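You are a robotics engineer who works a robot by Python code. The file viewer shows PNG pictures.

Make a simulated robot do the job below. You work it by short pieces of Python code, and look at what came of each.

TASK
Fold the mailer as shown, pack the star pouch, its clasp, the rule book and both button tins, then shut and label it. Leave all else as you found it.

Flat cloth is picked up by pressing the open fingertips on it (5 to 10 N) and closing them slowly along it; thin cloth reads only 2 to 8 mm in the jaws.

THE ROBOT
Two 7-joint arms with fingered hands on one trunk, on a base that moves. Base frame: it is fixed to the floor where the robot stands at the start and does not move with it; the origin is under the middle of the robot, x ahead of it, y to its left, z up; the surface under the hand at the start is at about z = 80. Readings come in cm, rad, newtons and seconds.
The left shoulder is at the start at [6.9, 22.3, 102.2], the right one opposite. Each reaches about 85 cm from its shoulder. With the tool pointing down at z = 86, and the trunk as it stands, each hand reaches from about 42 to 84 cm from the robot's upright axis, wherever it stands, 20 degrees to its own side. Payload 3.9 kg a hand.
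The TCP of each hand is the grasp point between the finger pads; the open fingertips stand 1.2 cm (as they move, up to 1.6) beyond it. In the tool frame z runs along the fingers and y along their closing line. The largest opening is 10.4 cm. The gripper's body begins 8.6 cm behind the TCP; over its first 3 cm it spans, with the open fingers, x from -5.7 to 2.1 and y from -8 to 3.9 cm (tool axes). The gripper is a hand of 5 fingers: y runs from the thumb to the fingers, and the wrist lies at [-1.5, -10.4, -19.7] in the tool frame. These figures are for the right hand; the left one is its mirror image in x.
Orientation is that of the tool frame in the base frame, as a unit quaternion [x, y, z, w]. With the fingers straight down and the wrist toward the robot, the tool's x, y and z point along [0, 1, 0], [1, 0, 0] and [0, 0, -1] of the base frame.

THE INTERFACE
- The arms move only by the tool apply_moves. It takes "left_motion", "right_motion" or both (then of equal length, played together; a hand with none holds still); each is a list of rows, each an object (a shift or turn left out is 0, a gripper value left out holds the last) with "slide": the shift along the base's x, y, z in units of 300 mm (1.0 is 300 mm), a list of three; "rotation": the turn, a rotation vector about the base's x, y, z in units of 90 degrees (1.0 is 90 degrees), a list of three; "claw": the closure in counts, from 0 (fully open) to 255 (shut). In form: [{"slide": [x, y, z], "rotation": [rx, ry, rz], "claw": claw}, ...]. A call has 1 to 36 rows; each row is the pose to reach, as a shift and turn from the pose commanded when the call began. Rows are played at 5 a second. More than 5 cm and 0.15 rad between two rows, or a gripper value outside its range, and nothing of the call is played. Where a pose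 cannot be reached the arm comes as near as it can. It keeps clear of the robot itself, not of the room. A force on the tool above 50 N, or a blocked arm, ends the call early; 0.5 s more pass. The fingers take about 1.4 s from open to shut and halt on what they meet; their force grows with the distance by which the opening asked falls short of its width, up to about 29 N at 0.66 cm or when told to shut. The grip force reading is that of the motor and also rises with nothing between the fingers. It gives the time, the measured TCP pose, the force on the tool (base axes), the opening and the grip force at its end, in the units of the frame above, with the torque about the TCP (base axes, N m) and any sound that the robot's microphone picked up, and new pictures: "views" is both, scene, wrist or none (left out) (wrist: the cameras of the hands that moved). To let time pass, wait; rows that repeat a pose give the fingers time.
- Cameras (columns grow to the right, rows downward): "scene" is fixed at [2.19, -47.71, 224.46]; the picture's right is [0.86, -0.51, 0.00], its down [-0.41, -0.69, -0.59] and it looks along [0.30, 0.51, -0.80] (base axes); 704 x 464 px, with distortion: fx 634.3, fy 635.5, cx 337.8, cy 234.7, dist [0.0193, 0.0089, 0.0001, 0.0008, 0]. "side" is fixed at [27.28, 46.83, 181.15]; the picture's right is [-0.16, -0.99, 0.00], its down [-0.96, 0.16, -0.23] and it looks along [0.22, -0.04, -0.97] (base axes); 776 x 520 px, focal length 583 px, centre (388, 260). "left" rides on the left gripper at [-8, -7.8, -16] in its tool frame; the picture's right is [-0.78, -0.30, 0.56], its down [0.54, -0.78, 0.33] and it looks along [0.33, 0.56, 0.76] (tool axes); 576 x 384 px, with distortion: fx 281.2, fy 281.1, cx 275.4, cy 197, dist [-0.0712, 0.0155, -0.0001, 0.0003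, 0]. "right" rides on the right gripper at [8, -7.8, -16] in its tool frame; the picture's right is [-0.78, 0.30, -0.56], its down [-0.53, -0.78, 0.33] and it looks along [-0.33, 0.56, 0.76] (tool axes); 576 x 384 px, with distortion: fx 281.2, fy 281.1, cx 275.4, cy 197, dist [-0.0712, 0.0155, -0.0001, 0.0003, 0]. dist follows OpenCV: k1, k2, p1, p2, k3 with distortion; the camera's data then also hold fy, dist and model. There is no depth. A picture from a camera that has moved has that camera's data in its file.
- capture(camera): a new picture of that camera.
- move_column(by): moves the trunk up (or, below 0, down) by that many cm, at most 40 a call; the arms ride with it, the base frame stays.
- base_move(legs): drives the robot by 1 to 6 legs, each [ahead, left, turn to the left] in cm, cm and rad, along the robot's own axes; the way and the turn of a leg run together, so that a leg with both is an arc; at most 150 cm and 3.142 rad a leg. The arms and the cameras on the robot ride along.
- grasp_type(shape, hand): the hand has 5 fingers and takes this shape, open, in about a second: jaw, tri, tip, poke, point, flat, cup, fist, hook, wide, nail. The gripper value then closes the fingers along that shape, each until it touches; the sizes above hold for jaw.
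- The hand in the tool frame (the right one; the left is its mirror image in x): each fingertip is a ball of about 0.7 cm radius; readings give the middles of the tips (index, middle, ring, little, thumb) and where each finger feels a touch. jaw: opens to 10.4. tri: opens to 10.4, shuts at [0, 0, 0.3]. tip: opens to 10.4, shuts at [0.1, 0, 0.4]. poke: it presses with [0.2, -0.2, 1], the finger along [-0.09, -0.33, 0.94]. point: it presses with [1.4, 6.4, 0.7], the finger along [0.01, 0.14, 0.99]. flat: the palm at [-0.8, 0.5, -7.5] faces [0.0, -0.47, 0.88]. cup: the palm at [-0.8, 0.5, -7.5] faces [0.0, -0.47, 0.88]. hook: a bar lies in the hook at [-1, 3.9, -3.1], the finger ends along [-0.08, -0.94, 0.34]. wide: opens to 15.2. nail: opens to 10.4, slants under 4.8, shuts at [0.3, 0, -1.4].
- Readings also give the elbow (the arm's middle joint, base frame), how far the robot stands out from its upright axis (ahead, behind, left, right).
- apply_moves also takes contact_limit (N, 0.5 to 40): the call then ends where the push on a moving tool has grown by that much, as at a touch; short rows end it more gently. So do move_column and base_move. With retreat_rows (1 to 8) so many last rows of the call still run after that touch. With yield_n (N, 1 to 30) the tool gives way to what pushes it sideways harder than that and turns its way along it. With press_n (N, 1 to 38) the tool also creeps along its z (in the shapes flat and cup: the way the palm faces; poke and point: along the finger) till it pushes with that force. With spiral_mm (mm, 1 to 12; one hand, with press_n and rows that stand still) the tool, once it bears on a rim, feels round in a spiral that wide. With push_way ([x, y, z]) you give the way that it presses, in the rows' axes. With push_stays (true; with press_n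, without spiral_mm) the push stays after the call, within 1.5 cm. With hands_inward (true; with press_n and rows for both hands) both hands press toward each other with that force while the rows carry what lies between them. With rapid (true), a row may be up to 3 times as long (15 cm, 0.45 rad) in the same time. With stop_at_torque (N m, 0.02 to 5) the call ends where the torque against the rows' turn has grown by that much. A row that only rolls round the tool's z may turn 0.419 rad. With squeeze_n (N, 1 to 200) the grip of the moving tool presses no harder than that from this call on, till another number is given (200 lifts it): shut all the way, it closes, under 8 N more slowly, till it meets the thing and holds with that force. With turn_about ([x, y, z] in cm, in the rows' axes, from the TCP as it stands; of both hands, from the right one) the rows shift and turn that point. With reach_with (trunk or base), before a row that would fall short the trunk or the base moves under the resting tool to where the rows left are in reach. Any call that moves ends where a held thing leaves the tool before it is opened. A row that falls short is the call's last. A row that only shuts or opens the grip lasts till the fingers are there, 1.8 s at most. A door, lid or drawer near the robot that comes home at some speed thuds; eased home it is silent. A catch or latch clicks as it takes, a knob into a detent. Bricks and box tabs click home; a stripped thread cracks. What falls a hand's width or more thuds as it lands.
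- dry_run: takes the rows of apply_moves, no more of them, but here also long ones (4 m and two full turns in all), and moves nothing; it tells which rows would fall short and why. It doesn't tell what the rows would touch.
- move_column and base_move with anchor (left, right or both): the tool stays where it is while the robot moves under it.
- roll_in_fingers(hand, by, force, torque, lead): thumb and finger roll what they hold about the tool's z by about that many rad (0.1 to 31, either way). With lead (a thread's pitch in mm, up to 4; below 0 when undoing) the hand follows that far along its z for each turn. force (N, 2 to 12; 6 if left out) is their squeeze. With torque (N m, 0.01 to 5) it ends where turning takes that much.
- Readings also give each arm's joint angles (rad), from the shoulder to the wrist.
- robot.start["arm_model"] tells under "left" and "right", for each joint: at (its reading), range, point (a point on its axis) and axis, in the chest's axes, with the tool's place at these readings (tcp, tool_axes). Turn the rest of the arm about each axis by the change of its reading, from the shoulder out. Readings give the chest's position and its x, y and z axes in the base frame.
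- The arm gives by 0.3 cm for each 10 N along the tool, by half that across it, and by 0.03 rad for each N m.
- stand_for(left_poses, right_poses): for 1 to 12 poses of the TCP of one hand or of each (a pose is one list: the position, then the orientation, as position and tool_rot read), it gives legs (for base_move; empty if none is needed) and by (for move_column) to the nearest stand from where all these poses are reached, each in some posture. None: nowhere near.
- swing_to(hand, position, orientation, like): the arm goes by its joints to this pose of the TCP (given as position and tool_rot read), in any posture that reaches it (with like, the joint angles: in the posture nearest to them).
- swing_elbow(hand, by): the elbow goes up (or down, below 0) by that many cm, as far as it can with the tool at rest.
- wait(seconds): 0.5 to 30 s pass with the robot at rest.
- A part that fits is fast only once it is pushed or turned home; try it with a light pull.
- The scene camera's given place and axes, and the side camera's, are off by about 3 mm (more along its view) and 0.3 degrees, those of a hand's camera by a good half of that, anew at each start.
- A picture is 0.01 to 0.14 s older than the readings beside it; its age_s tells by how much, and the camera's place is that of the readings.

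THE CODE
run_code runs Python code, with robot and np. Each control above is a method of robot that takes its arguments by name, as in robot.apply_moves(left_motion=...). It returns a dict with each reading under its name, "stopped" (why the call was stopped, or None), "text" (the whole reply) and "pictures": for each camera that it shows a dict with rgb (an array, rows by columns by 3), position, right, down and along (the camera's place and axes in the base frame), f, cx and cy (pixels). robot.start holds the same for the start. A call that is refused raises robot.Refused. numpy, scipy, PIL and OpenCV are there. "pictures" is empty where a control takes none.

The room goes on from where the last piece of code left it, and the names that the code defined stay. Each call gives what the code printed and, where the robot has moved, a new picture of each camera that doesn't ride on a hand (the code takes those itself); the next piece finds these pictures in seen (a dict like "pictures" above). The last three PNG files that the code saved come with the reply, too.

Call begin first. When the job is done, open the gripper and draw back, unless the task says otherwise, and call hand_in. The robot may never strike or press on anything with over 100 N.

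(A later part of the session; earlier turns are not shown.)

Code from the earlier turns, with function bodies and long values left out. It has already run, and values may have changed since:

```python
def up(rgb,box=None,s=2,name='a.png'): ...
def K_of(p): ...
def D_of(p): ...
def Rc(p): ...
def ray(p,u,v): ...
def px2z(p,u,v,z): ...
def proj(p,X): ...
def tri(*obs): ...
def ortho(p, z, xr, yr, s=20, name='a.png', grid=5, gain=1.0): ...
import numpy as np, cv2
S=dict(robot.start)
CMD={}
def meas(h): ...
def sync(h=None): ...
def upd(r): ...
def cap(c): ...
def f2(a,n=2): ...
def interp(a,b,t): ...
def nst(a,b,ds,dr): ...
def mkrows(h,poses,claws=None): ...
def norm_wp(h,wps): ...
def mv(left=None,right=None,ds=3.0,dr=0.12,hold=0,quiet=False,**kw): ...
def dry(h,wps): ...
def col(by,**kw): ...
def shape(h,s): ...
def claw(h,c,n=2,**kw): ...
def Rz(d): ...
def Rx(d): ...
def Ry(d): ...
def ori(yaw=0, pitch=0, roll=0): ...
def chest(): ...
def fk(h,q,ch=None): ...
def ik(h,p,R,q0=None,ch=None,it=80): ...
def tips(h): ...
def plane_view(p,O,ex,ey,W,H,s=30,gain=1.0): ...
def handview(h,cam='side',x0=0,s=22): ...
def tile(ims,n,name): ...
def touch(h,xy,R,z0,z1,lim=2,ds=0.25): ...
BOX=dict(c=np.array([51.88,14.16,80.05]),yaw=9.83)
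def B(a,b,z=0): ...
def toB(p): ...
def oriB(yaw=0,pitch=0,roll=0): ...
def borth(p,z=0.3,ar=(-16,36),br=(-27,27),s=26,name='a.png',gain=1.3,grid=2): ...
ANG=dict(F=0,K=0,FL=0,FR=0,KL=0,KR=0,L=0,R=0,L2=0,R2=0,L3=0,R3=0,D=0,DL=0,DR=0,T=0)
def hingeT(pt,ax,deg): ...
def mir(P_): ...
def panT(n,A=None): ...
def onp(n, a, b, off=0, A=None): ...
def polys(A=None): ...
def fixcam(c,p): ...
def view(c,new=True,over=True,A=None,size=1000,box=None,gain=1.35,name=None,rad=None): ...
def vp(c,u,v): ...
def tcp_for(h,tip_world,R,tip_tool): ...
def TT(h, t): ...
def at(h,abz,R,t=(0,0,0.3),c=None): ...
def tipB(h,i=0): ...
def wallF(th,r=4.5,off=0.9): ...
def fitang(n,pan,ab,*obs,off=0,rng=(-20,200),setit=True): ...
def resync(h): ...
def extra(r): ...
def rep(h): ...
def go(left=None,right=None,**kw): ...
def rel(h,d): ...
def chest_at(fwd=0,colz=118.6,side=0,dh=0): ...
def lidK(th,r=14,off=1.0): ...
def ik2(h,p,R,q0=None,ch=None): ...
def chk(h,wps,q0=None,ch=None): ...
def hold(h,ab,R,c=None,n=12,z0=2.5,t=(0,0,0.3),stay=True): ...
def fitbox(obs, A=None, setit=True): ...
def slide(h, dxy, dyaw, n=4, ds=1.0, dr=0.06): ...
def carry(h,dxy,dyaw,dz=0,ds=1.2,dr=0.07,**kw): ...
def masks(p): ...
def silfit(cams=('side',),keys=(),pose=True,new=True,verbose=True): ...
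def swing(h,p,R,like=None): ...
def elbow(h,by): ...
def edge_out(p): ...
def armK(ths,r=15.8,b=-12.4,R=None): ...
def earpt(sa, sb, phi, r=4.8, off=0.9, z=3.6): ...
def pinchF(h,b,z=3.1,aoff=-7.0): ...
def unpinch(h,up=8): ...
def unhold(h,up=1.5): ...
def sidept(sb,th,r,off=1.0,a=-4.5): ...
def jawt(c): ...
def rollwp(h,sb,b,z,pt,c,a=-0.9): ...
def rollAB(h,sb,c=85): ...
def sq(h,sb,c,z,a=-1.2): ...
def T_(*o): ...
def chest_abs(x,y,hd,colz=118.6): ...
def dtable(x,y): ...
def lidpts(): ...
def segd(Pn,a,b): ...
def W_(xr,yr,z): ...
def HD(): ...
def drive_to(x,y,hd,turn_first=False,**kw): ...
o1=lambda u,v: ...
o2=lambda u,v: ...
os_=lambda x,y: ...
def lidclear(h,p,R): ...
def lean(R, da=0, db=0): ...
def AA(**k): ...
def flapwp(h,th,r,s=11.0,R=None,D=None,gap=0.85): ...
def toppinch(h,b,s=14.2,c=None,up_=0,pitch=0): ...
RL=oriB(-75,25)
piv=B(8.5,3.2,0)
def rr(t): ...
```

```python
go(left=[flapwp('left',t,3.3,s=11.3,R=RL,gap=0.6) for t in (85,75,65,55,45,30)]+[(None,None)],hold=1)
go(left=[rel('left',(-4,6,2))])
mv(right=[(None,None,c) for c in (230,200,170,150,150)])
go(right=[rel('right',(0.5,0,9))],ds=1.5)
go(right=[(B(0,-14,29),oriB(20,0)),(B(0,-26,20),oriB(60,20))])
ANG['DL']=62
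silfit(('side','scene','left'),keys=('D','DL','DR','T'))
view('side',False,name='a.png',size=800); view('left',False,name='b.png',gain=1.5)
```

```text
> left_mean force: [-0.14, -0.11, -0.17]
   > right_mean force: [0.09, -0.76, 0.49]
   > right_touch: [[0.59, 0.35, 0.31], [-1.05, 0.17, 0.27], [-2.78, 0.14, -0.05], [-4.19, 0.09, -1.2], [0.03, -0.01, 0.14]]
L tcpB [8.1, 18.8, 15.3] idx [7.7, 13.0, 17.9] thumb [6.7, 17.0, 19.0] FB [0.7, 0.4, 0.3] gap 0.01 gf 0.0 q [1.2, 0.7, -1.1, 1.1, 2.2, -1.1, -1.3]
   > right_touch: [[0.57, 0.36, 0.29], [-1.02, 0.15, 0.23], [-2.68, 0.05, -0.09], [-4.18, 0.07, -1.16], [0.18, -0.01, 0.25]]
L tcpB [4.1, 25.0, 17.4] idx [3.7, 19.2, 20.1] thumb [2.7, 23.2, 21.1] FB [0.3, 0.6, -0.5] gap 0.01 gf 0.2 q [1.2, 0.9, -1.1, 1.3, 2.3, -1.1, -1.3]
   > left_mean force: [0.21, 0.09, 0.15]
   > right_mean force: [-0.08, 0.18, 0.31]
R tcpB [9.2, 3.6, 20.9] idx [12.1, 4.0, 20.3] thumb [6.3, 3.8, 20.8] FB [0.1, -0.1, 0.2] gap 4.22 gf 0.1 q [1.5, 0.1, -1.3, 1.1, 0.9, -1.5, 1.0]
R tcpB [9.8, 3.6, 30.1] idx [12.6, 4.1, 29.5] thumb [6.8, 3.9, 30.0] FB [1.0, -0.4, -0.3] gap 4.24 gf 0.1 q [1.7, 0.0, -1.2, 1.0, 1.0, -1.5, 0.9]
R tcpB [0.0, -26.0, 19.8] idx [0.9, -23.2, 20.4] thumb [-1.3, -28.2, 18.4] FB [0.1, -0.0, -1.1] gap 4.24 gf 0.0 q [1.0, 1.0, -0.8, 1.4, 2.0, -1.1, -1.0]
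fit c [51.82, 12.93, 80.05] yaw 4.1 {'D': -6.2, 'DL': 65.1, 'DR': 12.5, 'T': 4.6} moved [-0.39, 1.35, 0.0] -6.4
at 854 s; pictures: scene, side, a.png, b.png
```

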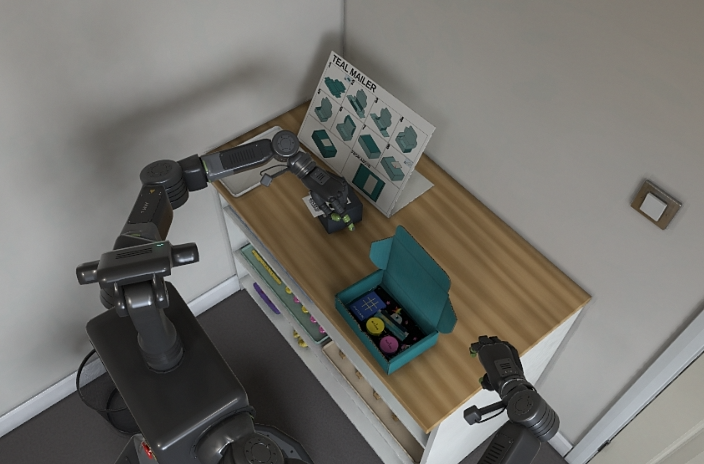

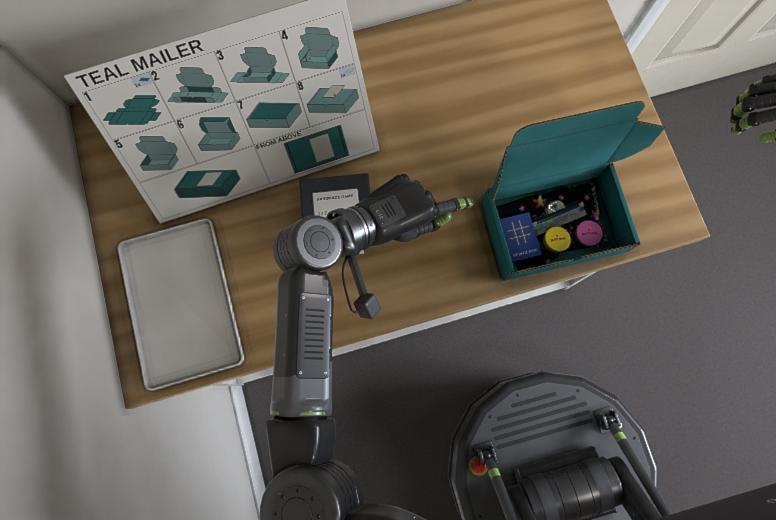

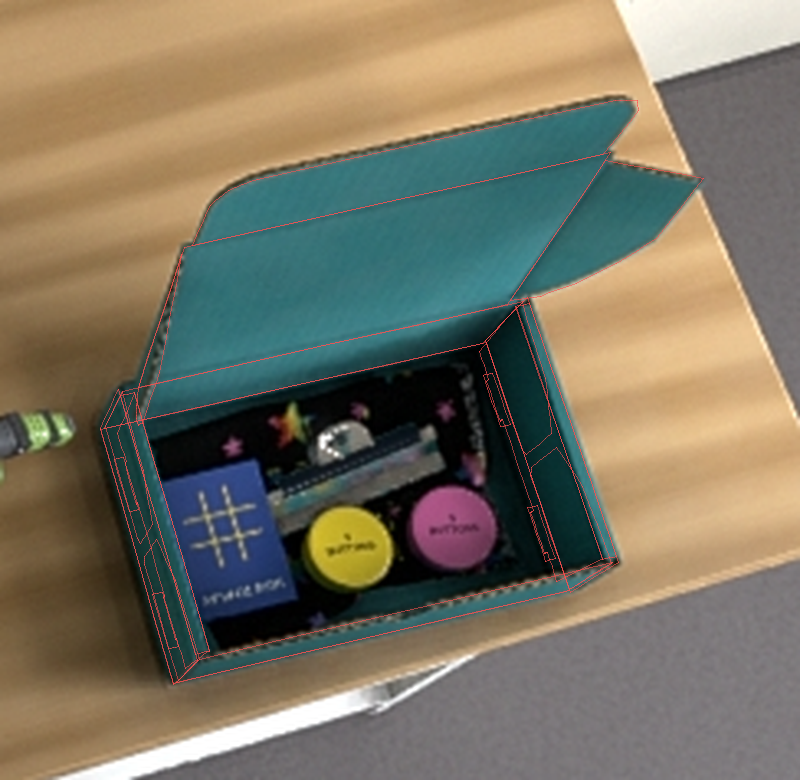

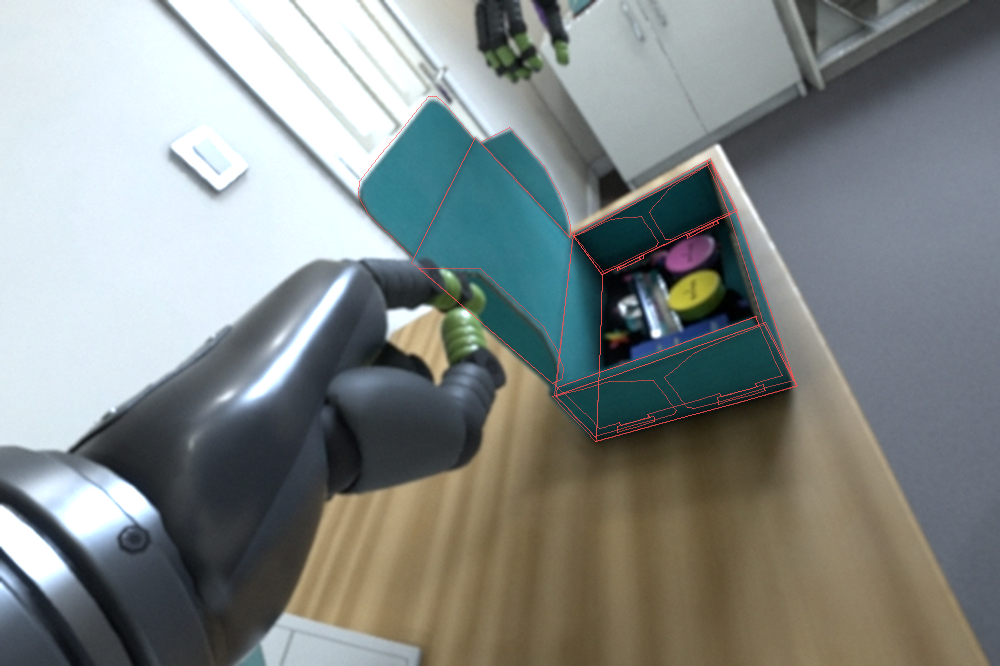

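```python
shape('right','point'); shape('left','jaw')
RL=oriB(-75,25); RR=oriB(75,25)
w=flapwp('right',-8,4.6,s=10.8,R=RR)
go(left=[(B(0,18,28),oriB(-30,5),150),(B(3,4,31),oriB(0,0)),toppinch('left',-3,up_=9)],right=[(w[0]+Rz(BOX['yaw']).apply([-3,-7,3]),RR),(w[0]+Rz(BOX['yaw']).apply([0,-5,2]),RR),(None,None)])
go(left=[toppinch('left',-3,c=150)],ds=1.0,contact_limit=2.5)
mv(left=[(None,None,c) for c in np.linspace(165,255,7)]+[(None,None,255)]*2,squeeze_n=22)
silfit(('side','scene','right'),keys=('D',))
go(right=[flapwp('right',-8,4.6,s=10.8,R=RR)],ds=1.0,contact_limit=2.0)
go(right=[flapwp('right',t,4.6-1.1*max(t,0)/100,s=10.8,R=RR) for t in range(0,71,10)],hold=1); rep('left')
ANG['DR']=50
piv=B(8.5,-3.2,0); BOX['c']=piv+Rz(-6).apply(BOX['c']-piv); BOX['yaw']-=6
silfit(('side','scene','left','right'),keys=('D','DR'))
view('side',False,name='a.png',size=800); view('left',False,name='b.png',gain=1.5); view('right',False,name='c.png',gain=1.5); rep('right')
```

```text
L tcpB [8.9, -2.9, 29.8] idx [11.8, -3.5, 29.1] thumb [6.1, -2.9, 29.9] FB [0.3, 0.1, -0.1] gap 4.29 gf 0.1 q [1.8, 0.1, -1.5, 1.0, 1.3, -1.4, 0.9]
R tcpB [9.8, -25.1, 16.6] idx [9.9, -19.2, 19.3] thumb [8.6, -23.1, 20.2] FB [-0.2, 0.3, -0.3] gap 9.59 gf 0.0 q [1.2, 0.7, -0.8, 0.9, 2.0, -1.3, -1.3]
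L tcpB [8.9, -2.9, 20.7] idx [11.8, -3.4, 20.0] thumb [6.0, -2.9, 20.7] FB [1.0, -0.1, 0.5] gap 4.29 gf 0.0 q [1.7, 0.1, -1.6, 1.1, 1.2, -1.3, 1.0]
   > left_mean force: [0.12, 0.15, -0.14]
   > left_touch: [[-0.67, 0.31, 0.36], [1.06, 0.3, 0.37], [2.65, 0.3, 0.07], [4.25, 0.23, -1.24], [-0.15, -0.04, 0.07]]
   > right_mean force: [0.0, 0.14, -0.06]
L tcpB [8.9, -2.9, 20.7] idx [9.7, -3.6, 20.2] thumb [8.4, -3.0, 20.7] FB [-0.2, 0.5, -0.3] gap 0.57 gf 22.4 q [1.7, 0.1, -1.6, 1.1, 1.2, -1.3, 1.0]
fit c [51.91, 12.59, 80.05] yaw 5.6 {'D': -6.8} moved [0.1, -0.35, 0.0] 1.5
   > left_touch: [[-0.6, 0.24, 0.28], [1.11, 0.21, 0.3], [2.74, 0.16, -0.03], -, [0.0, -0.03, 0.05]]
R tcpB [9.8, -20.2, 14.6] idx [10.1, -14.4, 17.3] thumb [8.7, -18.2, 18.3] FB [-0.3, 0.3, 0.1] gap 9.59 gf 0.2 q [1.1, 0.6, -0.8, 0.9, 2.0, -1.2, -1.3]
   > left_touch: [[-0.7, 0.12, 0.18], [1.15, 0.18, 0.33], [2.79, 0.29, 0.01], [4.23, 0.43, -1.19], [0.0, -0.18, 0.16]]
   > right_touch: [[1.76, 6.56, 0.64], -, -, -, -]
R tcpB [5.2, -18.0, 15.0] idx [5.5, -12.2, 17.6] thumb [4.1, -15.9, 18.6] FB [1.8, -3.4, -1.6] gap 9.59 gf 0.0 q [1.0, 0.8, -0.8, 1.3, 2.0, -1.1, -1.1]
L tcpB [8.9, -2.8, 20.8] idx [9.3, -3.5, 20.6] thumb [8.3, -2.9, 20.8] FB [-1.4, 2.6, 1.4] gap 0.4 gf 22.3 q [1.7, 0.1, -1.6, 1.1, 1.2, -1.3, 1.0]
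fit c [51.72, 13.54, 80.05] yaw 0.3 {'D': -7.8, 'DR': 60.3} moved [-0.49, 0.05, 0.0] 0.8
R tcpB [7.0, -18.4, 15.0] idx [6.8, -12.6, 17.6] thumb [5.7, -16.4, 18.6] FB [2.1, -3.2, -1.6] gap 9.59 gf 0.0 q [1.0, 0.8, -0.8, 1.3, 2.0, -1.1, -1.1]
at 874 s; pictures: scene, side, a.png, b.png, c.png
```

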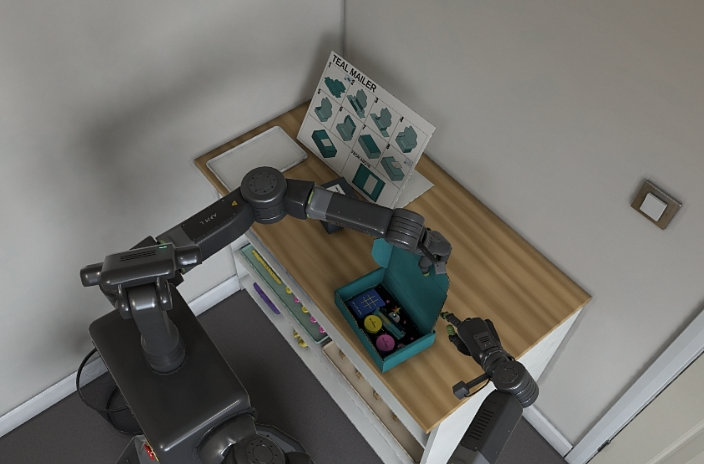

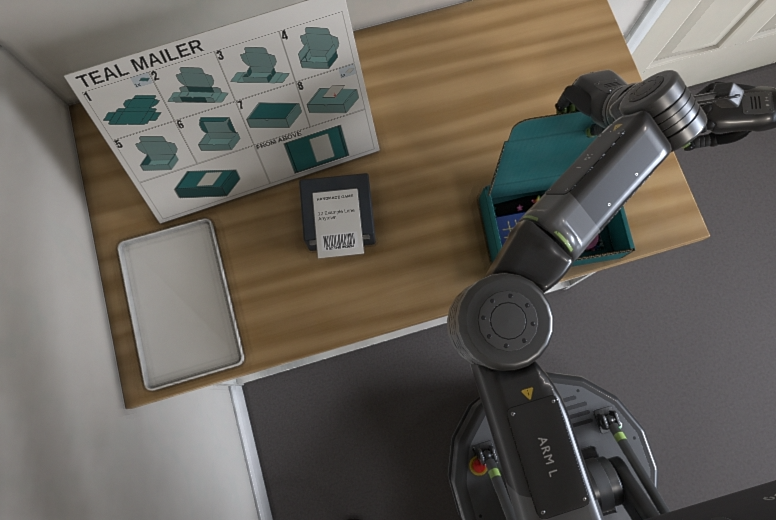

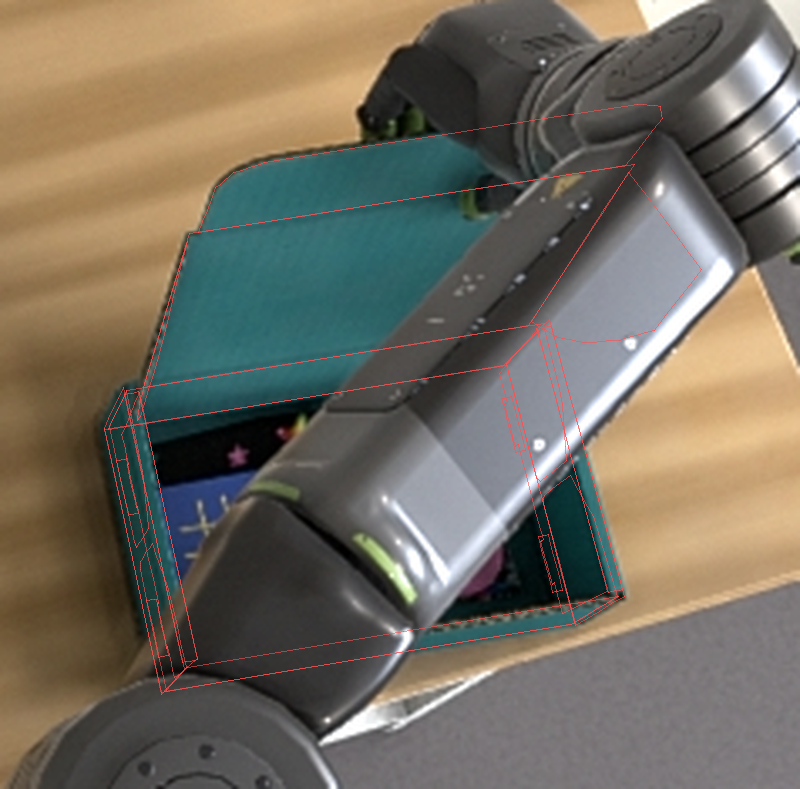

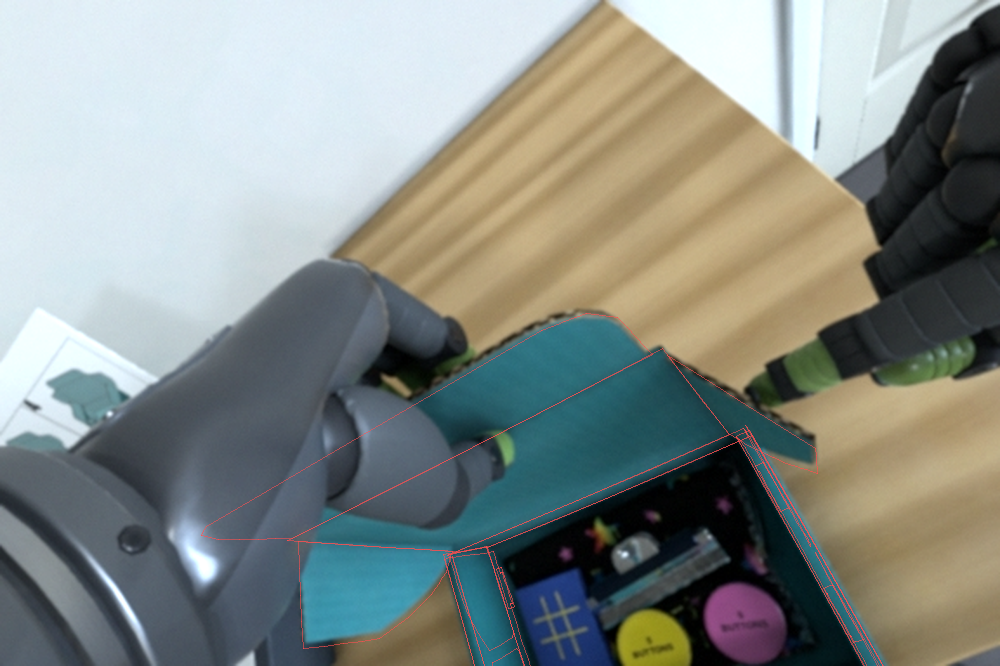

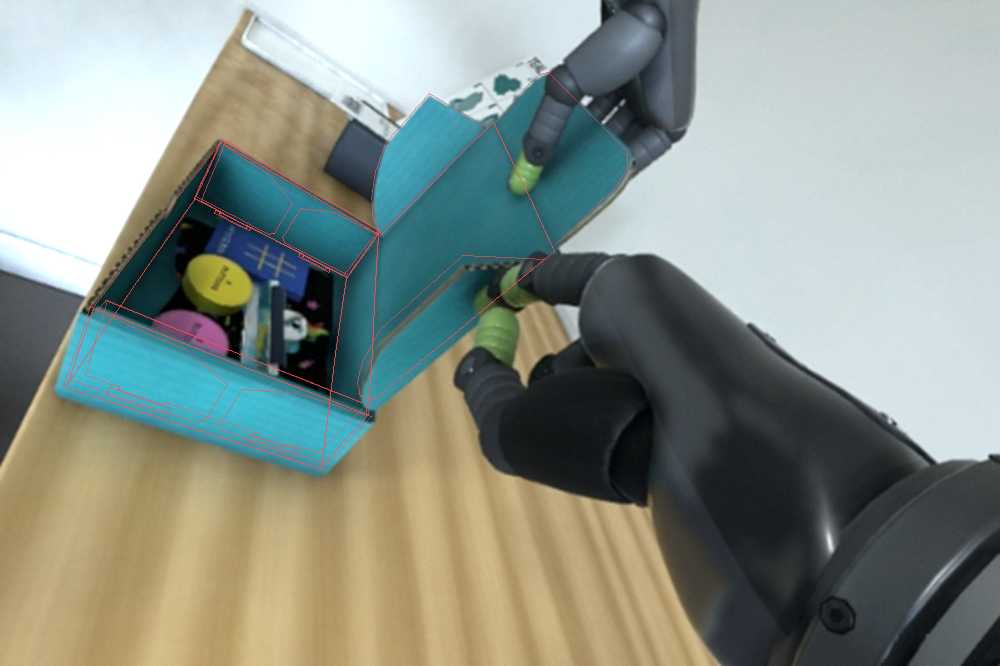

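```python
go(right=[flapwp('right',t,3.2-0.3*(t-55)/40,s=11.0,R=RR,gap=0.6) for t in (60,68,76,84,91)],hold=6); rep('left')
ANG['DR']=98
silfit(('side','scene','left','right'),keys=('D','DR'))
view('left',False,name='b.png',gain=1.5); view('right',False,name='c.png',gain=1.5); rep('right')
```

```text
> left_mean force: [-0.67, 4.05, 0.55]
   > left_touch: [[-0.7, 0.12, 0.22], [1.07, 0.18, 0.25], [2.78, 0.33, 0.08], [4.22, 0.38, -1.35], [-0.02, -0.22, 0.16]]
   > right_mean force: [0.27, -3.37, -0.52]
   > right_touch: [[1.07, 7.14, 0.48], -, -, -, -]
R tcpB [6.1, -16.4, 15.1] idx [5.9, -10.4, 17.8] thumb [4.8, -14.5, 18.8] FB [0.7, -3.3, 1.1] gap 0.0 gf 0.1 q [1.0, 0.7, -0.9, 1.3, 2.0, -1.1, -1.1]
L tcpB [9.3, -2.7, 20.9] idx [9.8, -3.3, 20.7] thumb [8.7, -2.8, 20.8] FB [-1.3, 3.5, 1.2] gap 0.43 gf 21.7 q [1.7, 0.1, -1.6, 1.1, 1.2, -1.3, 1.0]
fit c [51.75, 13.47, 80.05] yaw 0.7 {'D': -7.7, 'DR': 150.0} moved [0.03, -0.06, 0.0] 0.4
R tcpB [6.0, -16.4, 15.1] idx [5.8, -10.4, 17.8] thumb [4.7, -14.4, 18.8] FB [0.7, -3.3, 1.1] gap 0.0 gf 0.1 q [1.0, 0.7, -0.9, 1.3, 2.0, -1.1, -1.1]
at 877 s; pictures: scene, side, b.png, c.png
```

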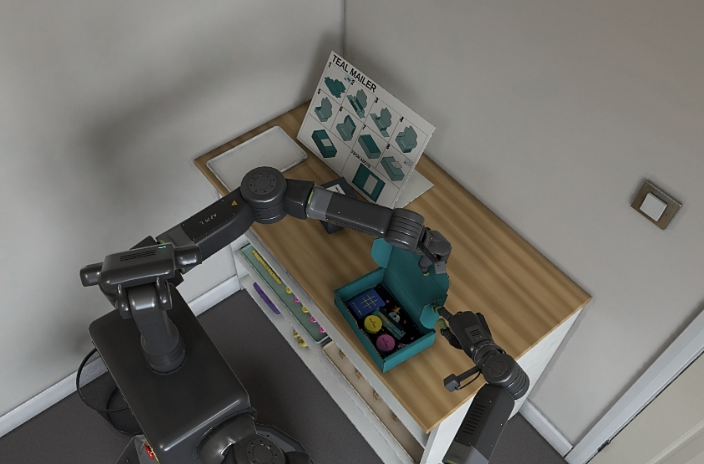

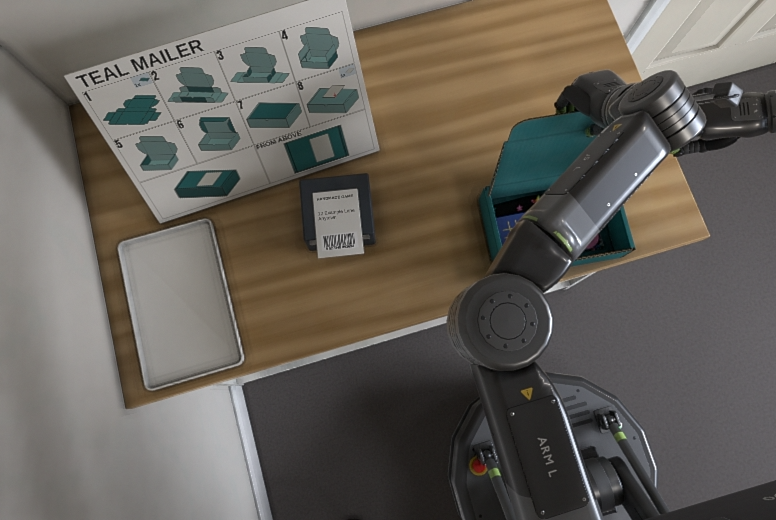

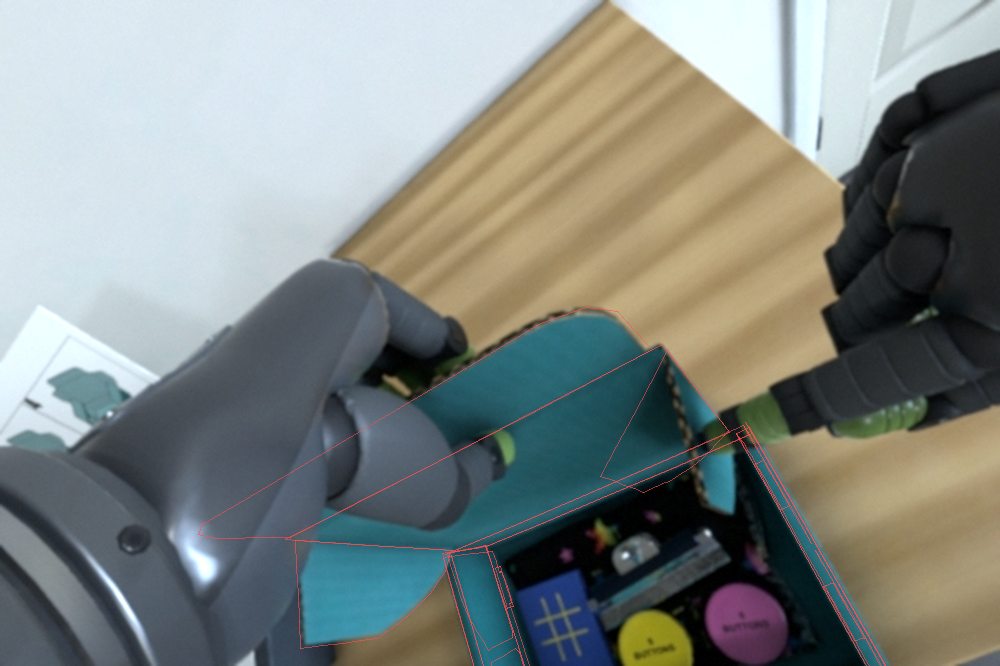

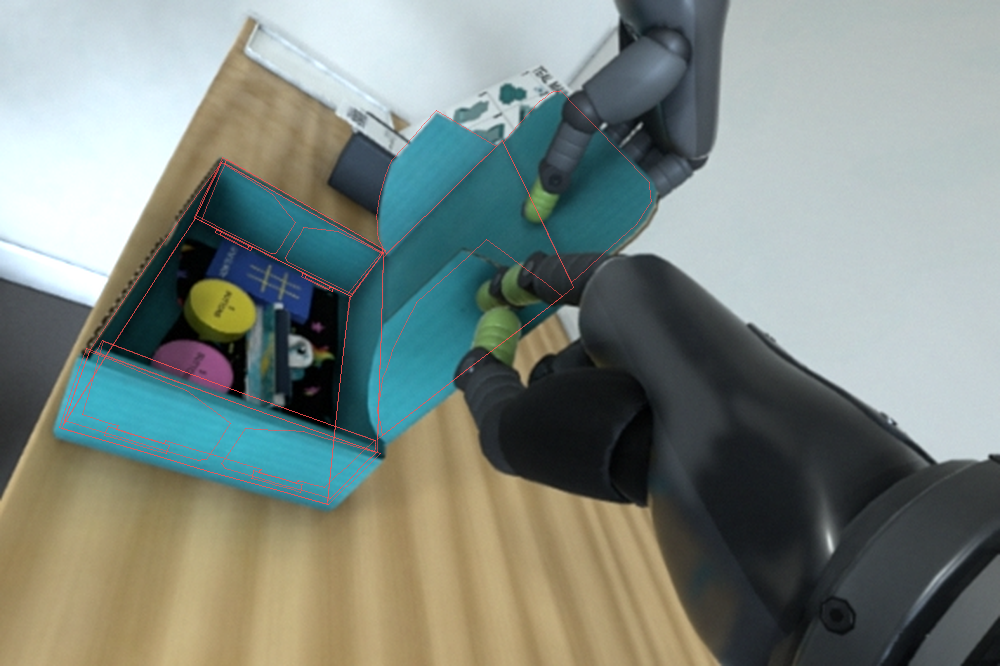

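```python
fitang('DR','DR',(25.5,-15.35),vp('left',708,508),vp('right',470,250))
go(right=[flapwp('right',t,3.1,s=11.2,R=RR,gap=0.6) for t in (85,75,65,55,45,30)]+[(None,None)],hold=1)
go(right=[rel('right',(-5,-8,0))])
mv(left=[(None,None,c) for c in (235,215,195,195)])
ANG['DR']=65
silfit(('side','scene','left','right'),keys=('D','DR','T'))
def tuckwp(h,b,ph,th,pitch,r=3.3,c=None,yaw=0):
    return at(h,onp('T',27.85+r,b,0,AA(D=ph,T=th)),oriB(yaw,pitch),(0,0,0.35),c)
TK=[(-4,4,0),(0,12,15),(4,22,30),(8,35,45),(9,50,58),(8,65,70),(7,80,80),(6,95,88)]
w=[tuckwp('left',-2,*k) for k in TK]
dry('left',w); q=chk('left',w)
view('left',False,name='b.png',gain=1.5); view('right',False,name='c.png',gain=1.5)
```

```text
DR = 104.0 miss 0.54
   > left_mean force: [-0.58, 0.66, 0.76]
   > left_touch: [[-0.59, 0.3, 0.27], [1.12, 0.22, 0.14], [2.66, 0.21, 0.09], -, [-0.08, -0.04, 0.23]]
   > right_mean force: [0.33, 0.05, -0.05]
R tcpB [8.0, -18.6, 15.2] idx [7.8, -12.9, 17.8] thumb [6.6, -16.7, 18.9] FB [-0.1, -1.3, -0.2] gap 9.61 gf 0.1 q [1.1, 0.7, -0.8, 1.2, 2.0, -1.2, -1.1]
   > left_touch: [[-0.62, 0.34, 0.28], [1.15, 0.15, 0.23], [2.68, 0.14, 0.05], -, [-0.14, -0.05, 0.09]]
R tcpB [2.9, -26.6, 15.4] idx [2.8, -20.9, 18.0] thumb [1.6, -24.7, 19.1] FB [-0.5, -0.7, -0.6] gap 9.61 gf 0.0 q [0.9, 1.0, -0.8, 1.4, 2.1, -1.2, -1.2]
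   > left_mean force: [-0.03, -0.27, 0.5]
   > right_mean force: [0.04, -0.01, 0.03]
L tcpB [9.2, -3.0, 20.8] idx [11.1, -3.4, 20.2] thumb [7.2, -3.2, 20.7] FB [0.2, -0.0, 0.6] gap 2.49 gf 0.0 q [1.7, 0.1, -1.6, 1.1, 1.2, -1.3, 1.0]
fit c [51.54, 12.27, 80.05] yaw 6.8 {'D': -6.5, 'DR': 74.2, 'T': 5.9} moved [-0.2, -1.2, 0.0] 6.1
every row is in reach
left fingertips at the last pose, as now bent (base frame): [[54.6, 10.0, 101.9], [54.4, 11.7, 101.9], [54.0, 13.3, 102.0], [52.5, 14.7, 102.2], [54.3, 10.6, 98.0]]
l [8.4, -2.0, 24.3] err 0.0 0.0 q [1.8, 0.2, -1.6, 1.3, 1.1, -1.3, 1.2] elb [32.0, 36.0, 123.0] wr [-2.0, -1.0, 44.0]
l [6.6, -2.0, 24.3] err 0.0 0.0 q [1.8, 0.2, -1.7, 1.6, 0.8, -1.3, 1.5] elb [31.0, 39.0, 123.0] wr [-9.0, -1.0, 41.0]
l [4.7, -2.0, 23.9] err 0.0 0.0 q [1.8, 0.3, -1.8, 1.8, 0.5, -1.4, 1.8] elb [31.0, 39.0, 123.0] wr [-14.0, -1.0, 36.0]
l [2.8, -2.0, 23.2] err 0.0 0.0 q [1.7, 0.2, -2.0, 1.9, 0.2, -1.6, 2.0] elb [32.0, 38.0, 121.0] wr [-18.0, -1.0, 30.0]
l [2.0, -2.0, 22.4] err 0.0 0.0 q [1.7, 0.1, -2.1, 1.9, -0.1, -1.8, 2.1] elb [32.0, 36.0, 119.0] wr [-20.0, -0.0, 24.0]
l [1.9, -2.0, 21.6] err 0.0 0.0 q [1.6, 0.1, -2.2, 1.8, -0.3, -1.9, 2.1] elb [33.0, 34.0, 117.0] wr [-20.0, -0.0, 19.0]
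l [2.0, -2.0, 20.8] err 0.0 0.0 q [1.5, 0.1, -2.2, 1.7, -0.6, -2.0, 2.1] elb [32.0, 34.0, 112.0] wr [-19.0, -1.0, 14.0]
l [2.3, -2.0, 20.0] err 0.0 0.0 q [1.3, 0.1, -2.2, 1.5, -0.8, -2.0, 2.1] elb [31.0, 34.0, 108.0] wr [-18.0, -1.0, 10.0]
at 882 s; pictures: scene, side, b.png, c.png
```

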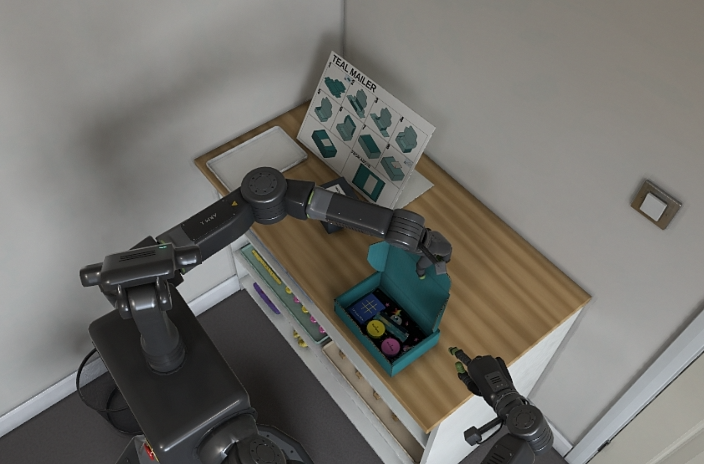

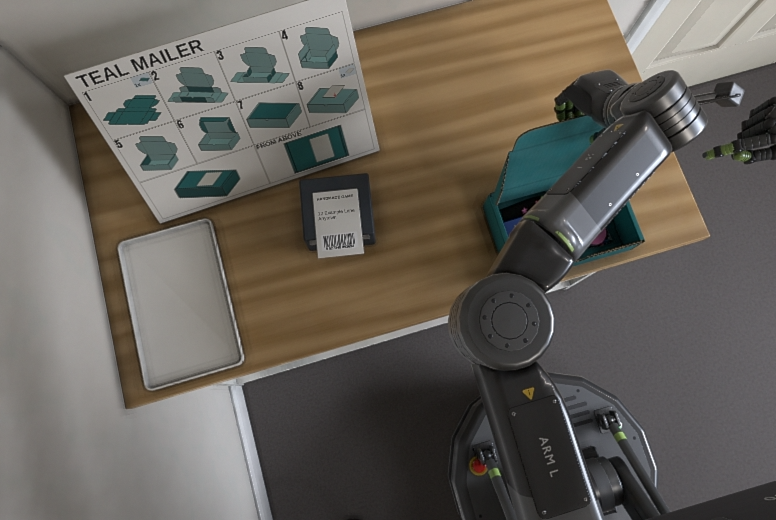

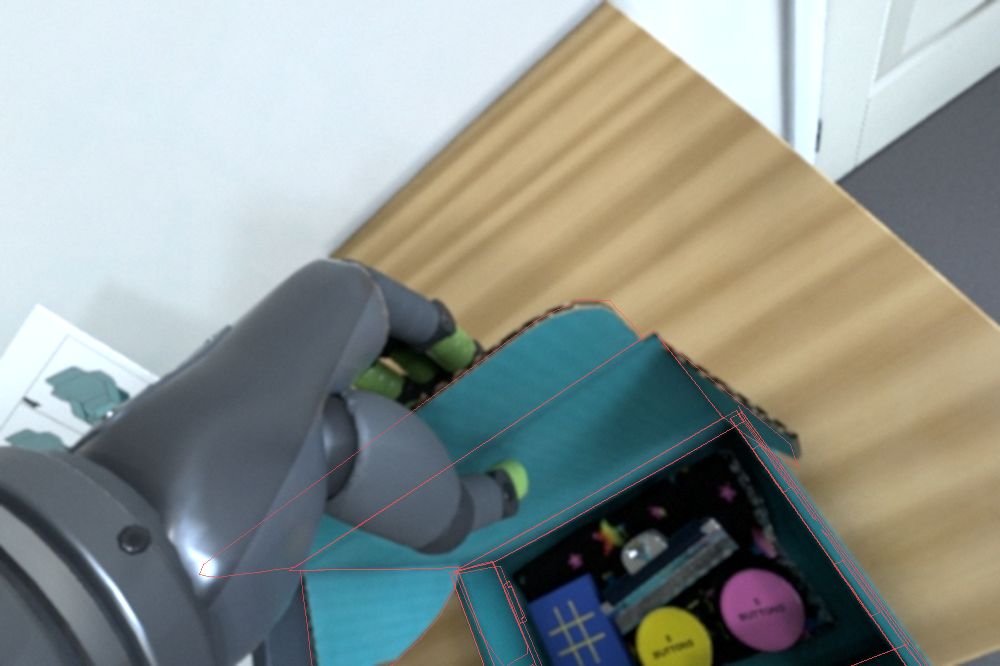

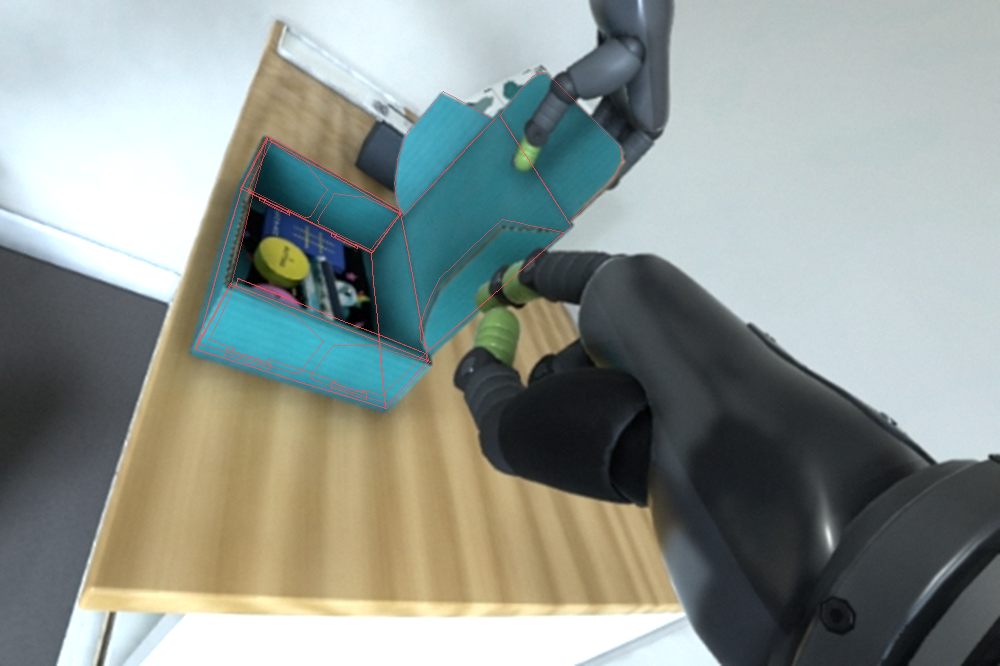

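```python
go(left=[tuckwp('left',0,ANG['D'],ANG['T'],0,r=3.6)],ds=1.0)
mv(left=[(None,None,c) for c in (210,230,255,255,255,255)],squeeze_n=12)
for k in [(-4,8,6),(0,14,18),(4,23,32),(8,35,46),(9,50,58)]:
    r=go(left=[tuckwp('left',0,*k,r=3.6)],ds=1.0,dr=0.08)
    if r['stopped']: break
ANG['D']=9; ANG['T']=50
silfit(('side','scene','right'),keys=('D','T'))
view('scene',False,name='a.png',size=800); view('right',False,name='c.png',gain=1.5); print(S['left_elbow'])
```

```text
L tcpB [9.0, -0.1, 24.5] idx [10.9, -0.7, 24.1] thumb [6.9, -0.1, 24.2] FB [-0.6, 0.3, -0.3] gap 2.49 gf 0.1 q [1.8, 0.2, -1.6, 1.3, 1.1, -1.3, 1.2]
   > left_mean force: [0.07, 0.11, -0.15]
   > left_touch: [[-0.58, 0.34, 0.2], [1.0, 0.3, 0.2], [2.73, 0.29, 0.0], [4.23, 0.27, -1.37], [-0.08, -0.06, 0.06]]
   > right_mean force: [-0.06, 0.12, 0.0]
L tcpB [9.0, -0.1, 24.5] idx [9.8, -0.8, 24.1] thumb [8.5, -0.1, 24.4] FB [0.1, 0.1, 0.7] gap 0.75 gf 11.9 q [1.8, 0.2, -1.6, 1.3, 1.1, -1.3, 1.2]
   > left_touch: [[-0.62, 0.29, 0.15], [1.03, 0.29, 0.2], [2.73, 0.36, 0.02], [4.29, 0.39, -1.27], [-0.1, -0.01, 0.2]]
L tcpB [8.1, -0.1, 24.7] idx [9.0, -0.8, 24.4] thumb [7.6, -0.2, 24.6] FB [-0.6, 1.4, 1.2] gap 0.71 gf 11.6 q [1.8, 0.3, -1.6, 1.4, 1.0, -1.3, 1.3]
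   > left_touch: [[-0.6, 0.37, 0.15], [1.04, 0.26, 0.19], [2.72, 0.27, -0.05], [4.21, 0.42, -1.41], [0.09, 0.03, 0.2]]
L tcpB [6.4, -0.2, 24.5] idx [7.3, -0.8, 24.5] thumb [5.9, -0.2, 24.2] FB [0.5, 0.6, 3.0] gap 0.67 gf 12.2 q [1.8, 0.3, -1.7, 1.7, 0.7, -1.4, 1.5]
   > left_touch: [[-0.68, 0.43, 0.12], [1.02, 0.25, 0.11], [2.71, 0.28, -0.09], [4.25, 0.61, -1.33], [0.06, -0.04, 0.26]]
L tcpB [4.5, -0.1, 24.2] idx [5.4, -0.7, 24.4] thumb [4.2, -0.2, 23.8] FB [0.3, -0.8, 4.3] gap 0.66 gf 11.6 q [1.7, 0.3, -1.8, 1.9, 0.4, -1.5, 1.8]
   > left_touch: [[-0.67, 0.5, 0.06], [0.95, 0.38, 0.05], [2.68, 0.32, -0.24], [4.2, 0.49, -1.28], [-0.14, 0.01, 0.38]]
L tcpB [2.7, -0.0, 23.8] idx [3.5, -0.6, 24.2] thumb [2.4, -0.0, 23.4] FB [-1.5, -0.6, 5.7] gap 0.67 gf 11.8 q [1.7, 0.3, -1.9, 2.0, 0.1, -1.7, 1.9]
   > left_touch: [[-0.65, 0.61, 0.03], [1.0, 0.45, -0.04], [2.77, 0.18, -0.17], [4.19, 0.64, -1.5], [-0.09, 0.09, 0.32]]
L tcpB [1.5, -0.1, 23.0] idx [2.3, -0.7, 23.6] thumb [1.4, -0.2, 22.5] FB [-2.8, -1.1, 7.2] gap 0.69 gf 12.3 q [1.7, 0.2, -2.1, 2.0, -0.2, -1.8, 2.0]
fit c [52.56, 12.28, 80.05] yaw 15.6 {'D': 18.1, 'T': 10.8} moved [1.01, 0.01, 0.0] 8.8
[31.54, 38.7, 118.22]
at 892 s; pictures: scene, side, a.png, c.png
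```

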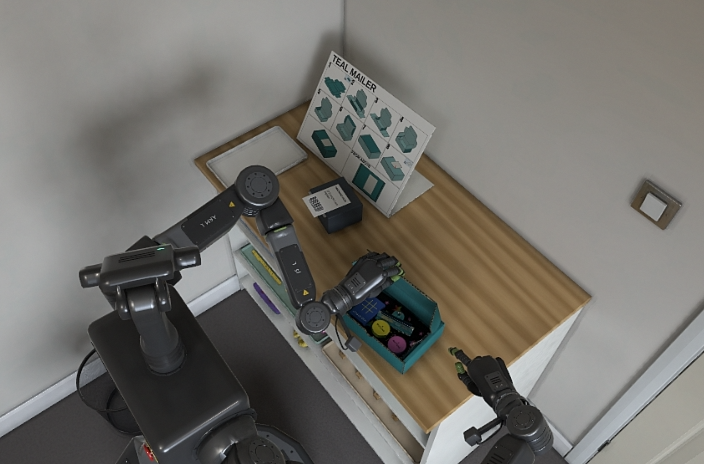

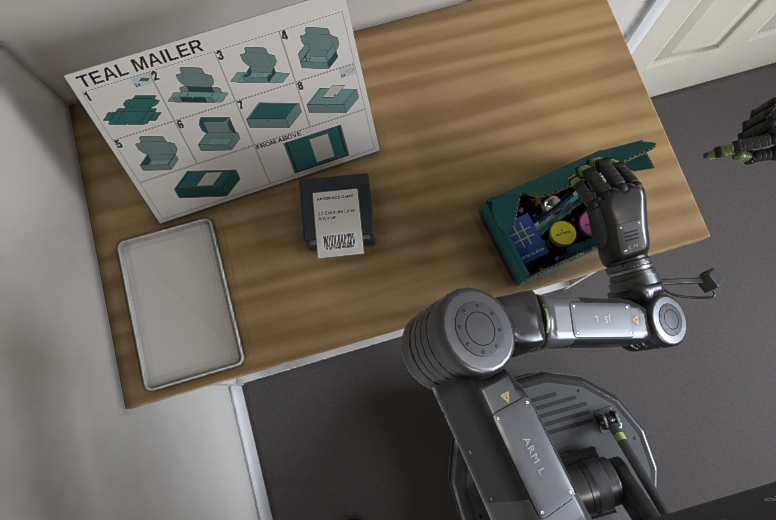

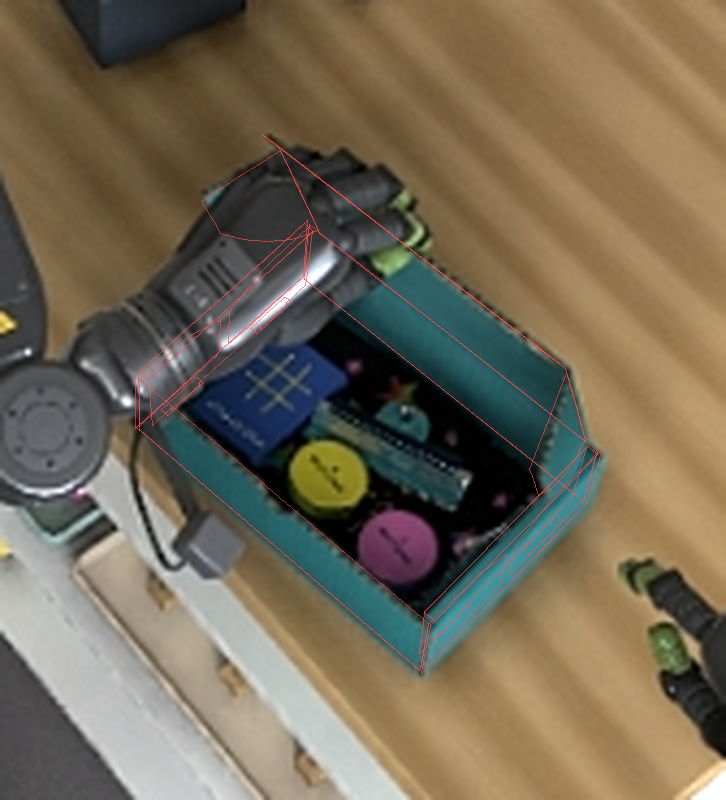

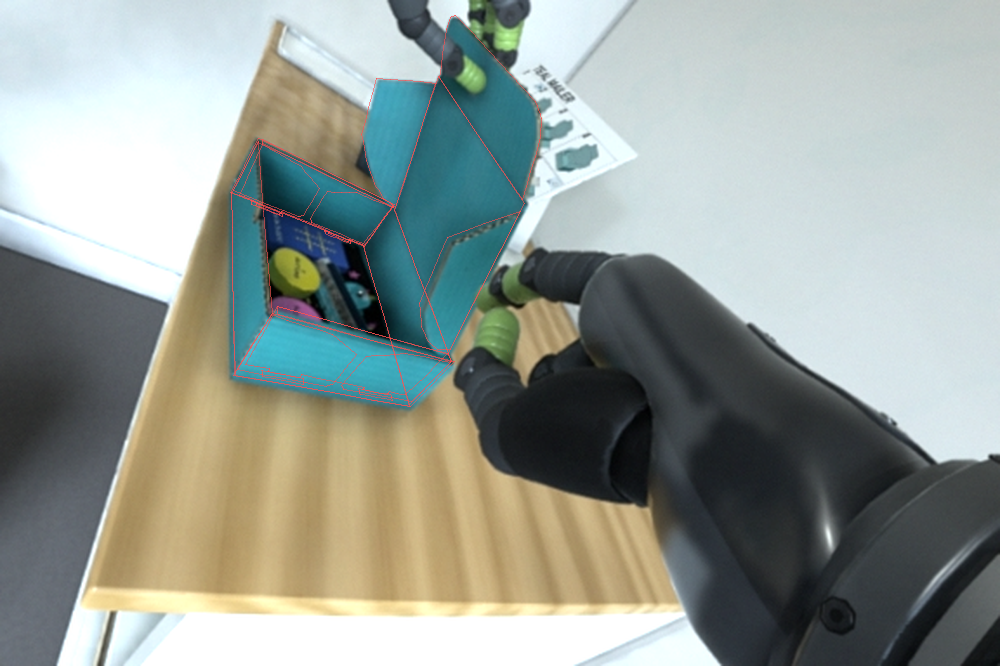

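```python
sync('left'); Rk=CMD['left'][1]; b0=toB(CMD['left'][0])[1]
for a_,z_ in [(2.5,23.2),(4.0,23.2),(5.3,22.9),(5.5,22.3),(5.3,21.7)]:
    r=mv(left=[at('left',(a_,b0,z_),Rk,(0,0,0.35))],ds=0.7)
    if r['stopped'] or np.linalg.norm(S['left_contact_force'])>22: break
ANG['D']=-4; ANG['T']=55
silfit(('side','scene','right'),keys=('D','T'))
view('scene',False,name='a.png',size=800); view('right',False,name='c.png',gain=1.5); print(S['left_elbow'])
```

```text
> left_touch: [[-0.76, 0.71, -0.02], [1.0, 0.35, -0.04], [2.67, 0.21, -0.31], [4.24, 0.66, -1.62], [-0.02, 0.08, 0.33]]
L tcpB [2.2, -0.1, 23.4] idx [3.0, -0.8, 24.1] thumb [2.0, -0.1, 23.0] FB [-2.8, 0.3, 7.8] gap 0.64 gf 12.3 q [1.7, 0.2, -2.0, 1.9, -0.1, -1.7, 2.0]
   > left_touch: [[-0.67, 0.68, 0.13], [1.02, 0.45, 0.04], [2.69, 0.24, -0.18], [4.21, 0.69, -1.65], [-0.04, 0.08, 0.28]]
L tcpB [3.7, 0.1, 23.6] idx [4.5, -0.7, 24.3] thumb [3.5, 0.0, 23.3] FB [-2.8, 0.9, 9.9] gap 0.63 gf 12.1 q [1.7, 0.3, -2.1, 1.9, -0.1, -1.7, 2.0]
   > left_touch: [[-0.61, 0.68, 0.2], [1.04, 0.37, 0.15], [2.77, 0.33, -0.23], [4.16, 0.76, -1.54], [-0.07, 0.2, 0.31]]
L tcpB [5.0, -0.0, 23.6] idx [5.9, -0.7, 24.4] thumb [4.9, -0.1, 23.3] FB [-2.1, 0.9, 14.0] gap 0.61 gf 11.9 q [1.7, 0.3, -2.0, 1.9, -0.2, -1.7, 2.0]
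   > left_touch: [[-0.74, 0.6, 0.24], [1.01, 0.36, 0.2], [2.67, 0.15, -0.07], -, [0.08, 0.28, 0.1]]
L tcpB [5.3, -0.1, 22.9] idx [6.0, -0.9, 23.5] thumb [5.2, -0.2, 22.6] FB [-1.3, 0.3, 11.9] gap 0.82 gf 12.0 q [1.6, 0.3, -2.1, 1.8, -0.2, -1.7, 2.0]
   > left_touch: [[-0.66, 0.55, 0.28], [1.14, 0.28, 0.3], [2.71, 0.12, 0.03], -, [-0.03, 0.06, 0.02]]
L tcpB [5.1, -0.0, 22.1] idx [5.7, -0.8, 22.7] thumb [5.0, 0.1, 21.7] FB [-1.2, 0.6, 8.9] gap 0.77 gf 12.1 q [1.6, 0.2, -2.1, 1.8, -0.2, -1.7, 2.1]
fit c [53.72, 12.51, 80.05] yaw 18.1 {'D': -0.4, 'T': 62.8} moved [1.16, 0.23, 0.0] 2.5
[31.62, 39.03, 117.88]
at 897 s; pictures: scene, side, a.png, c.png
```

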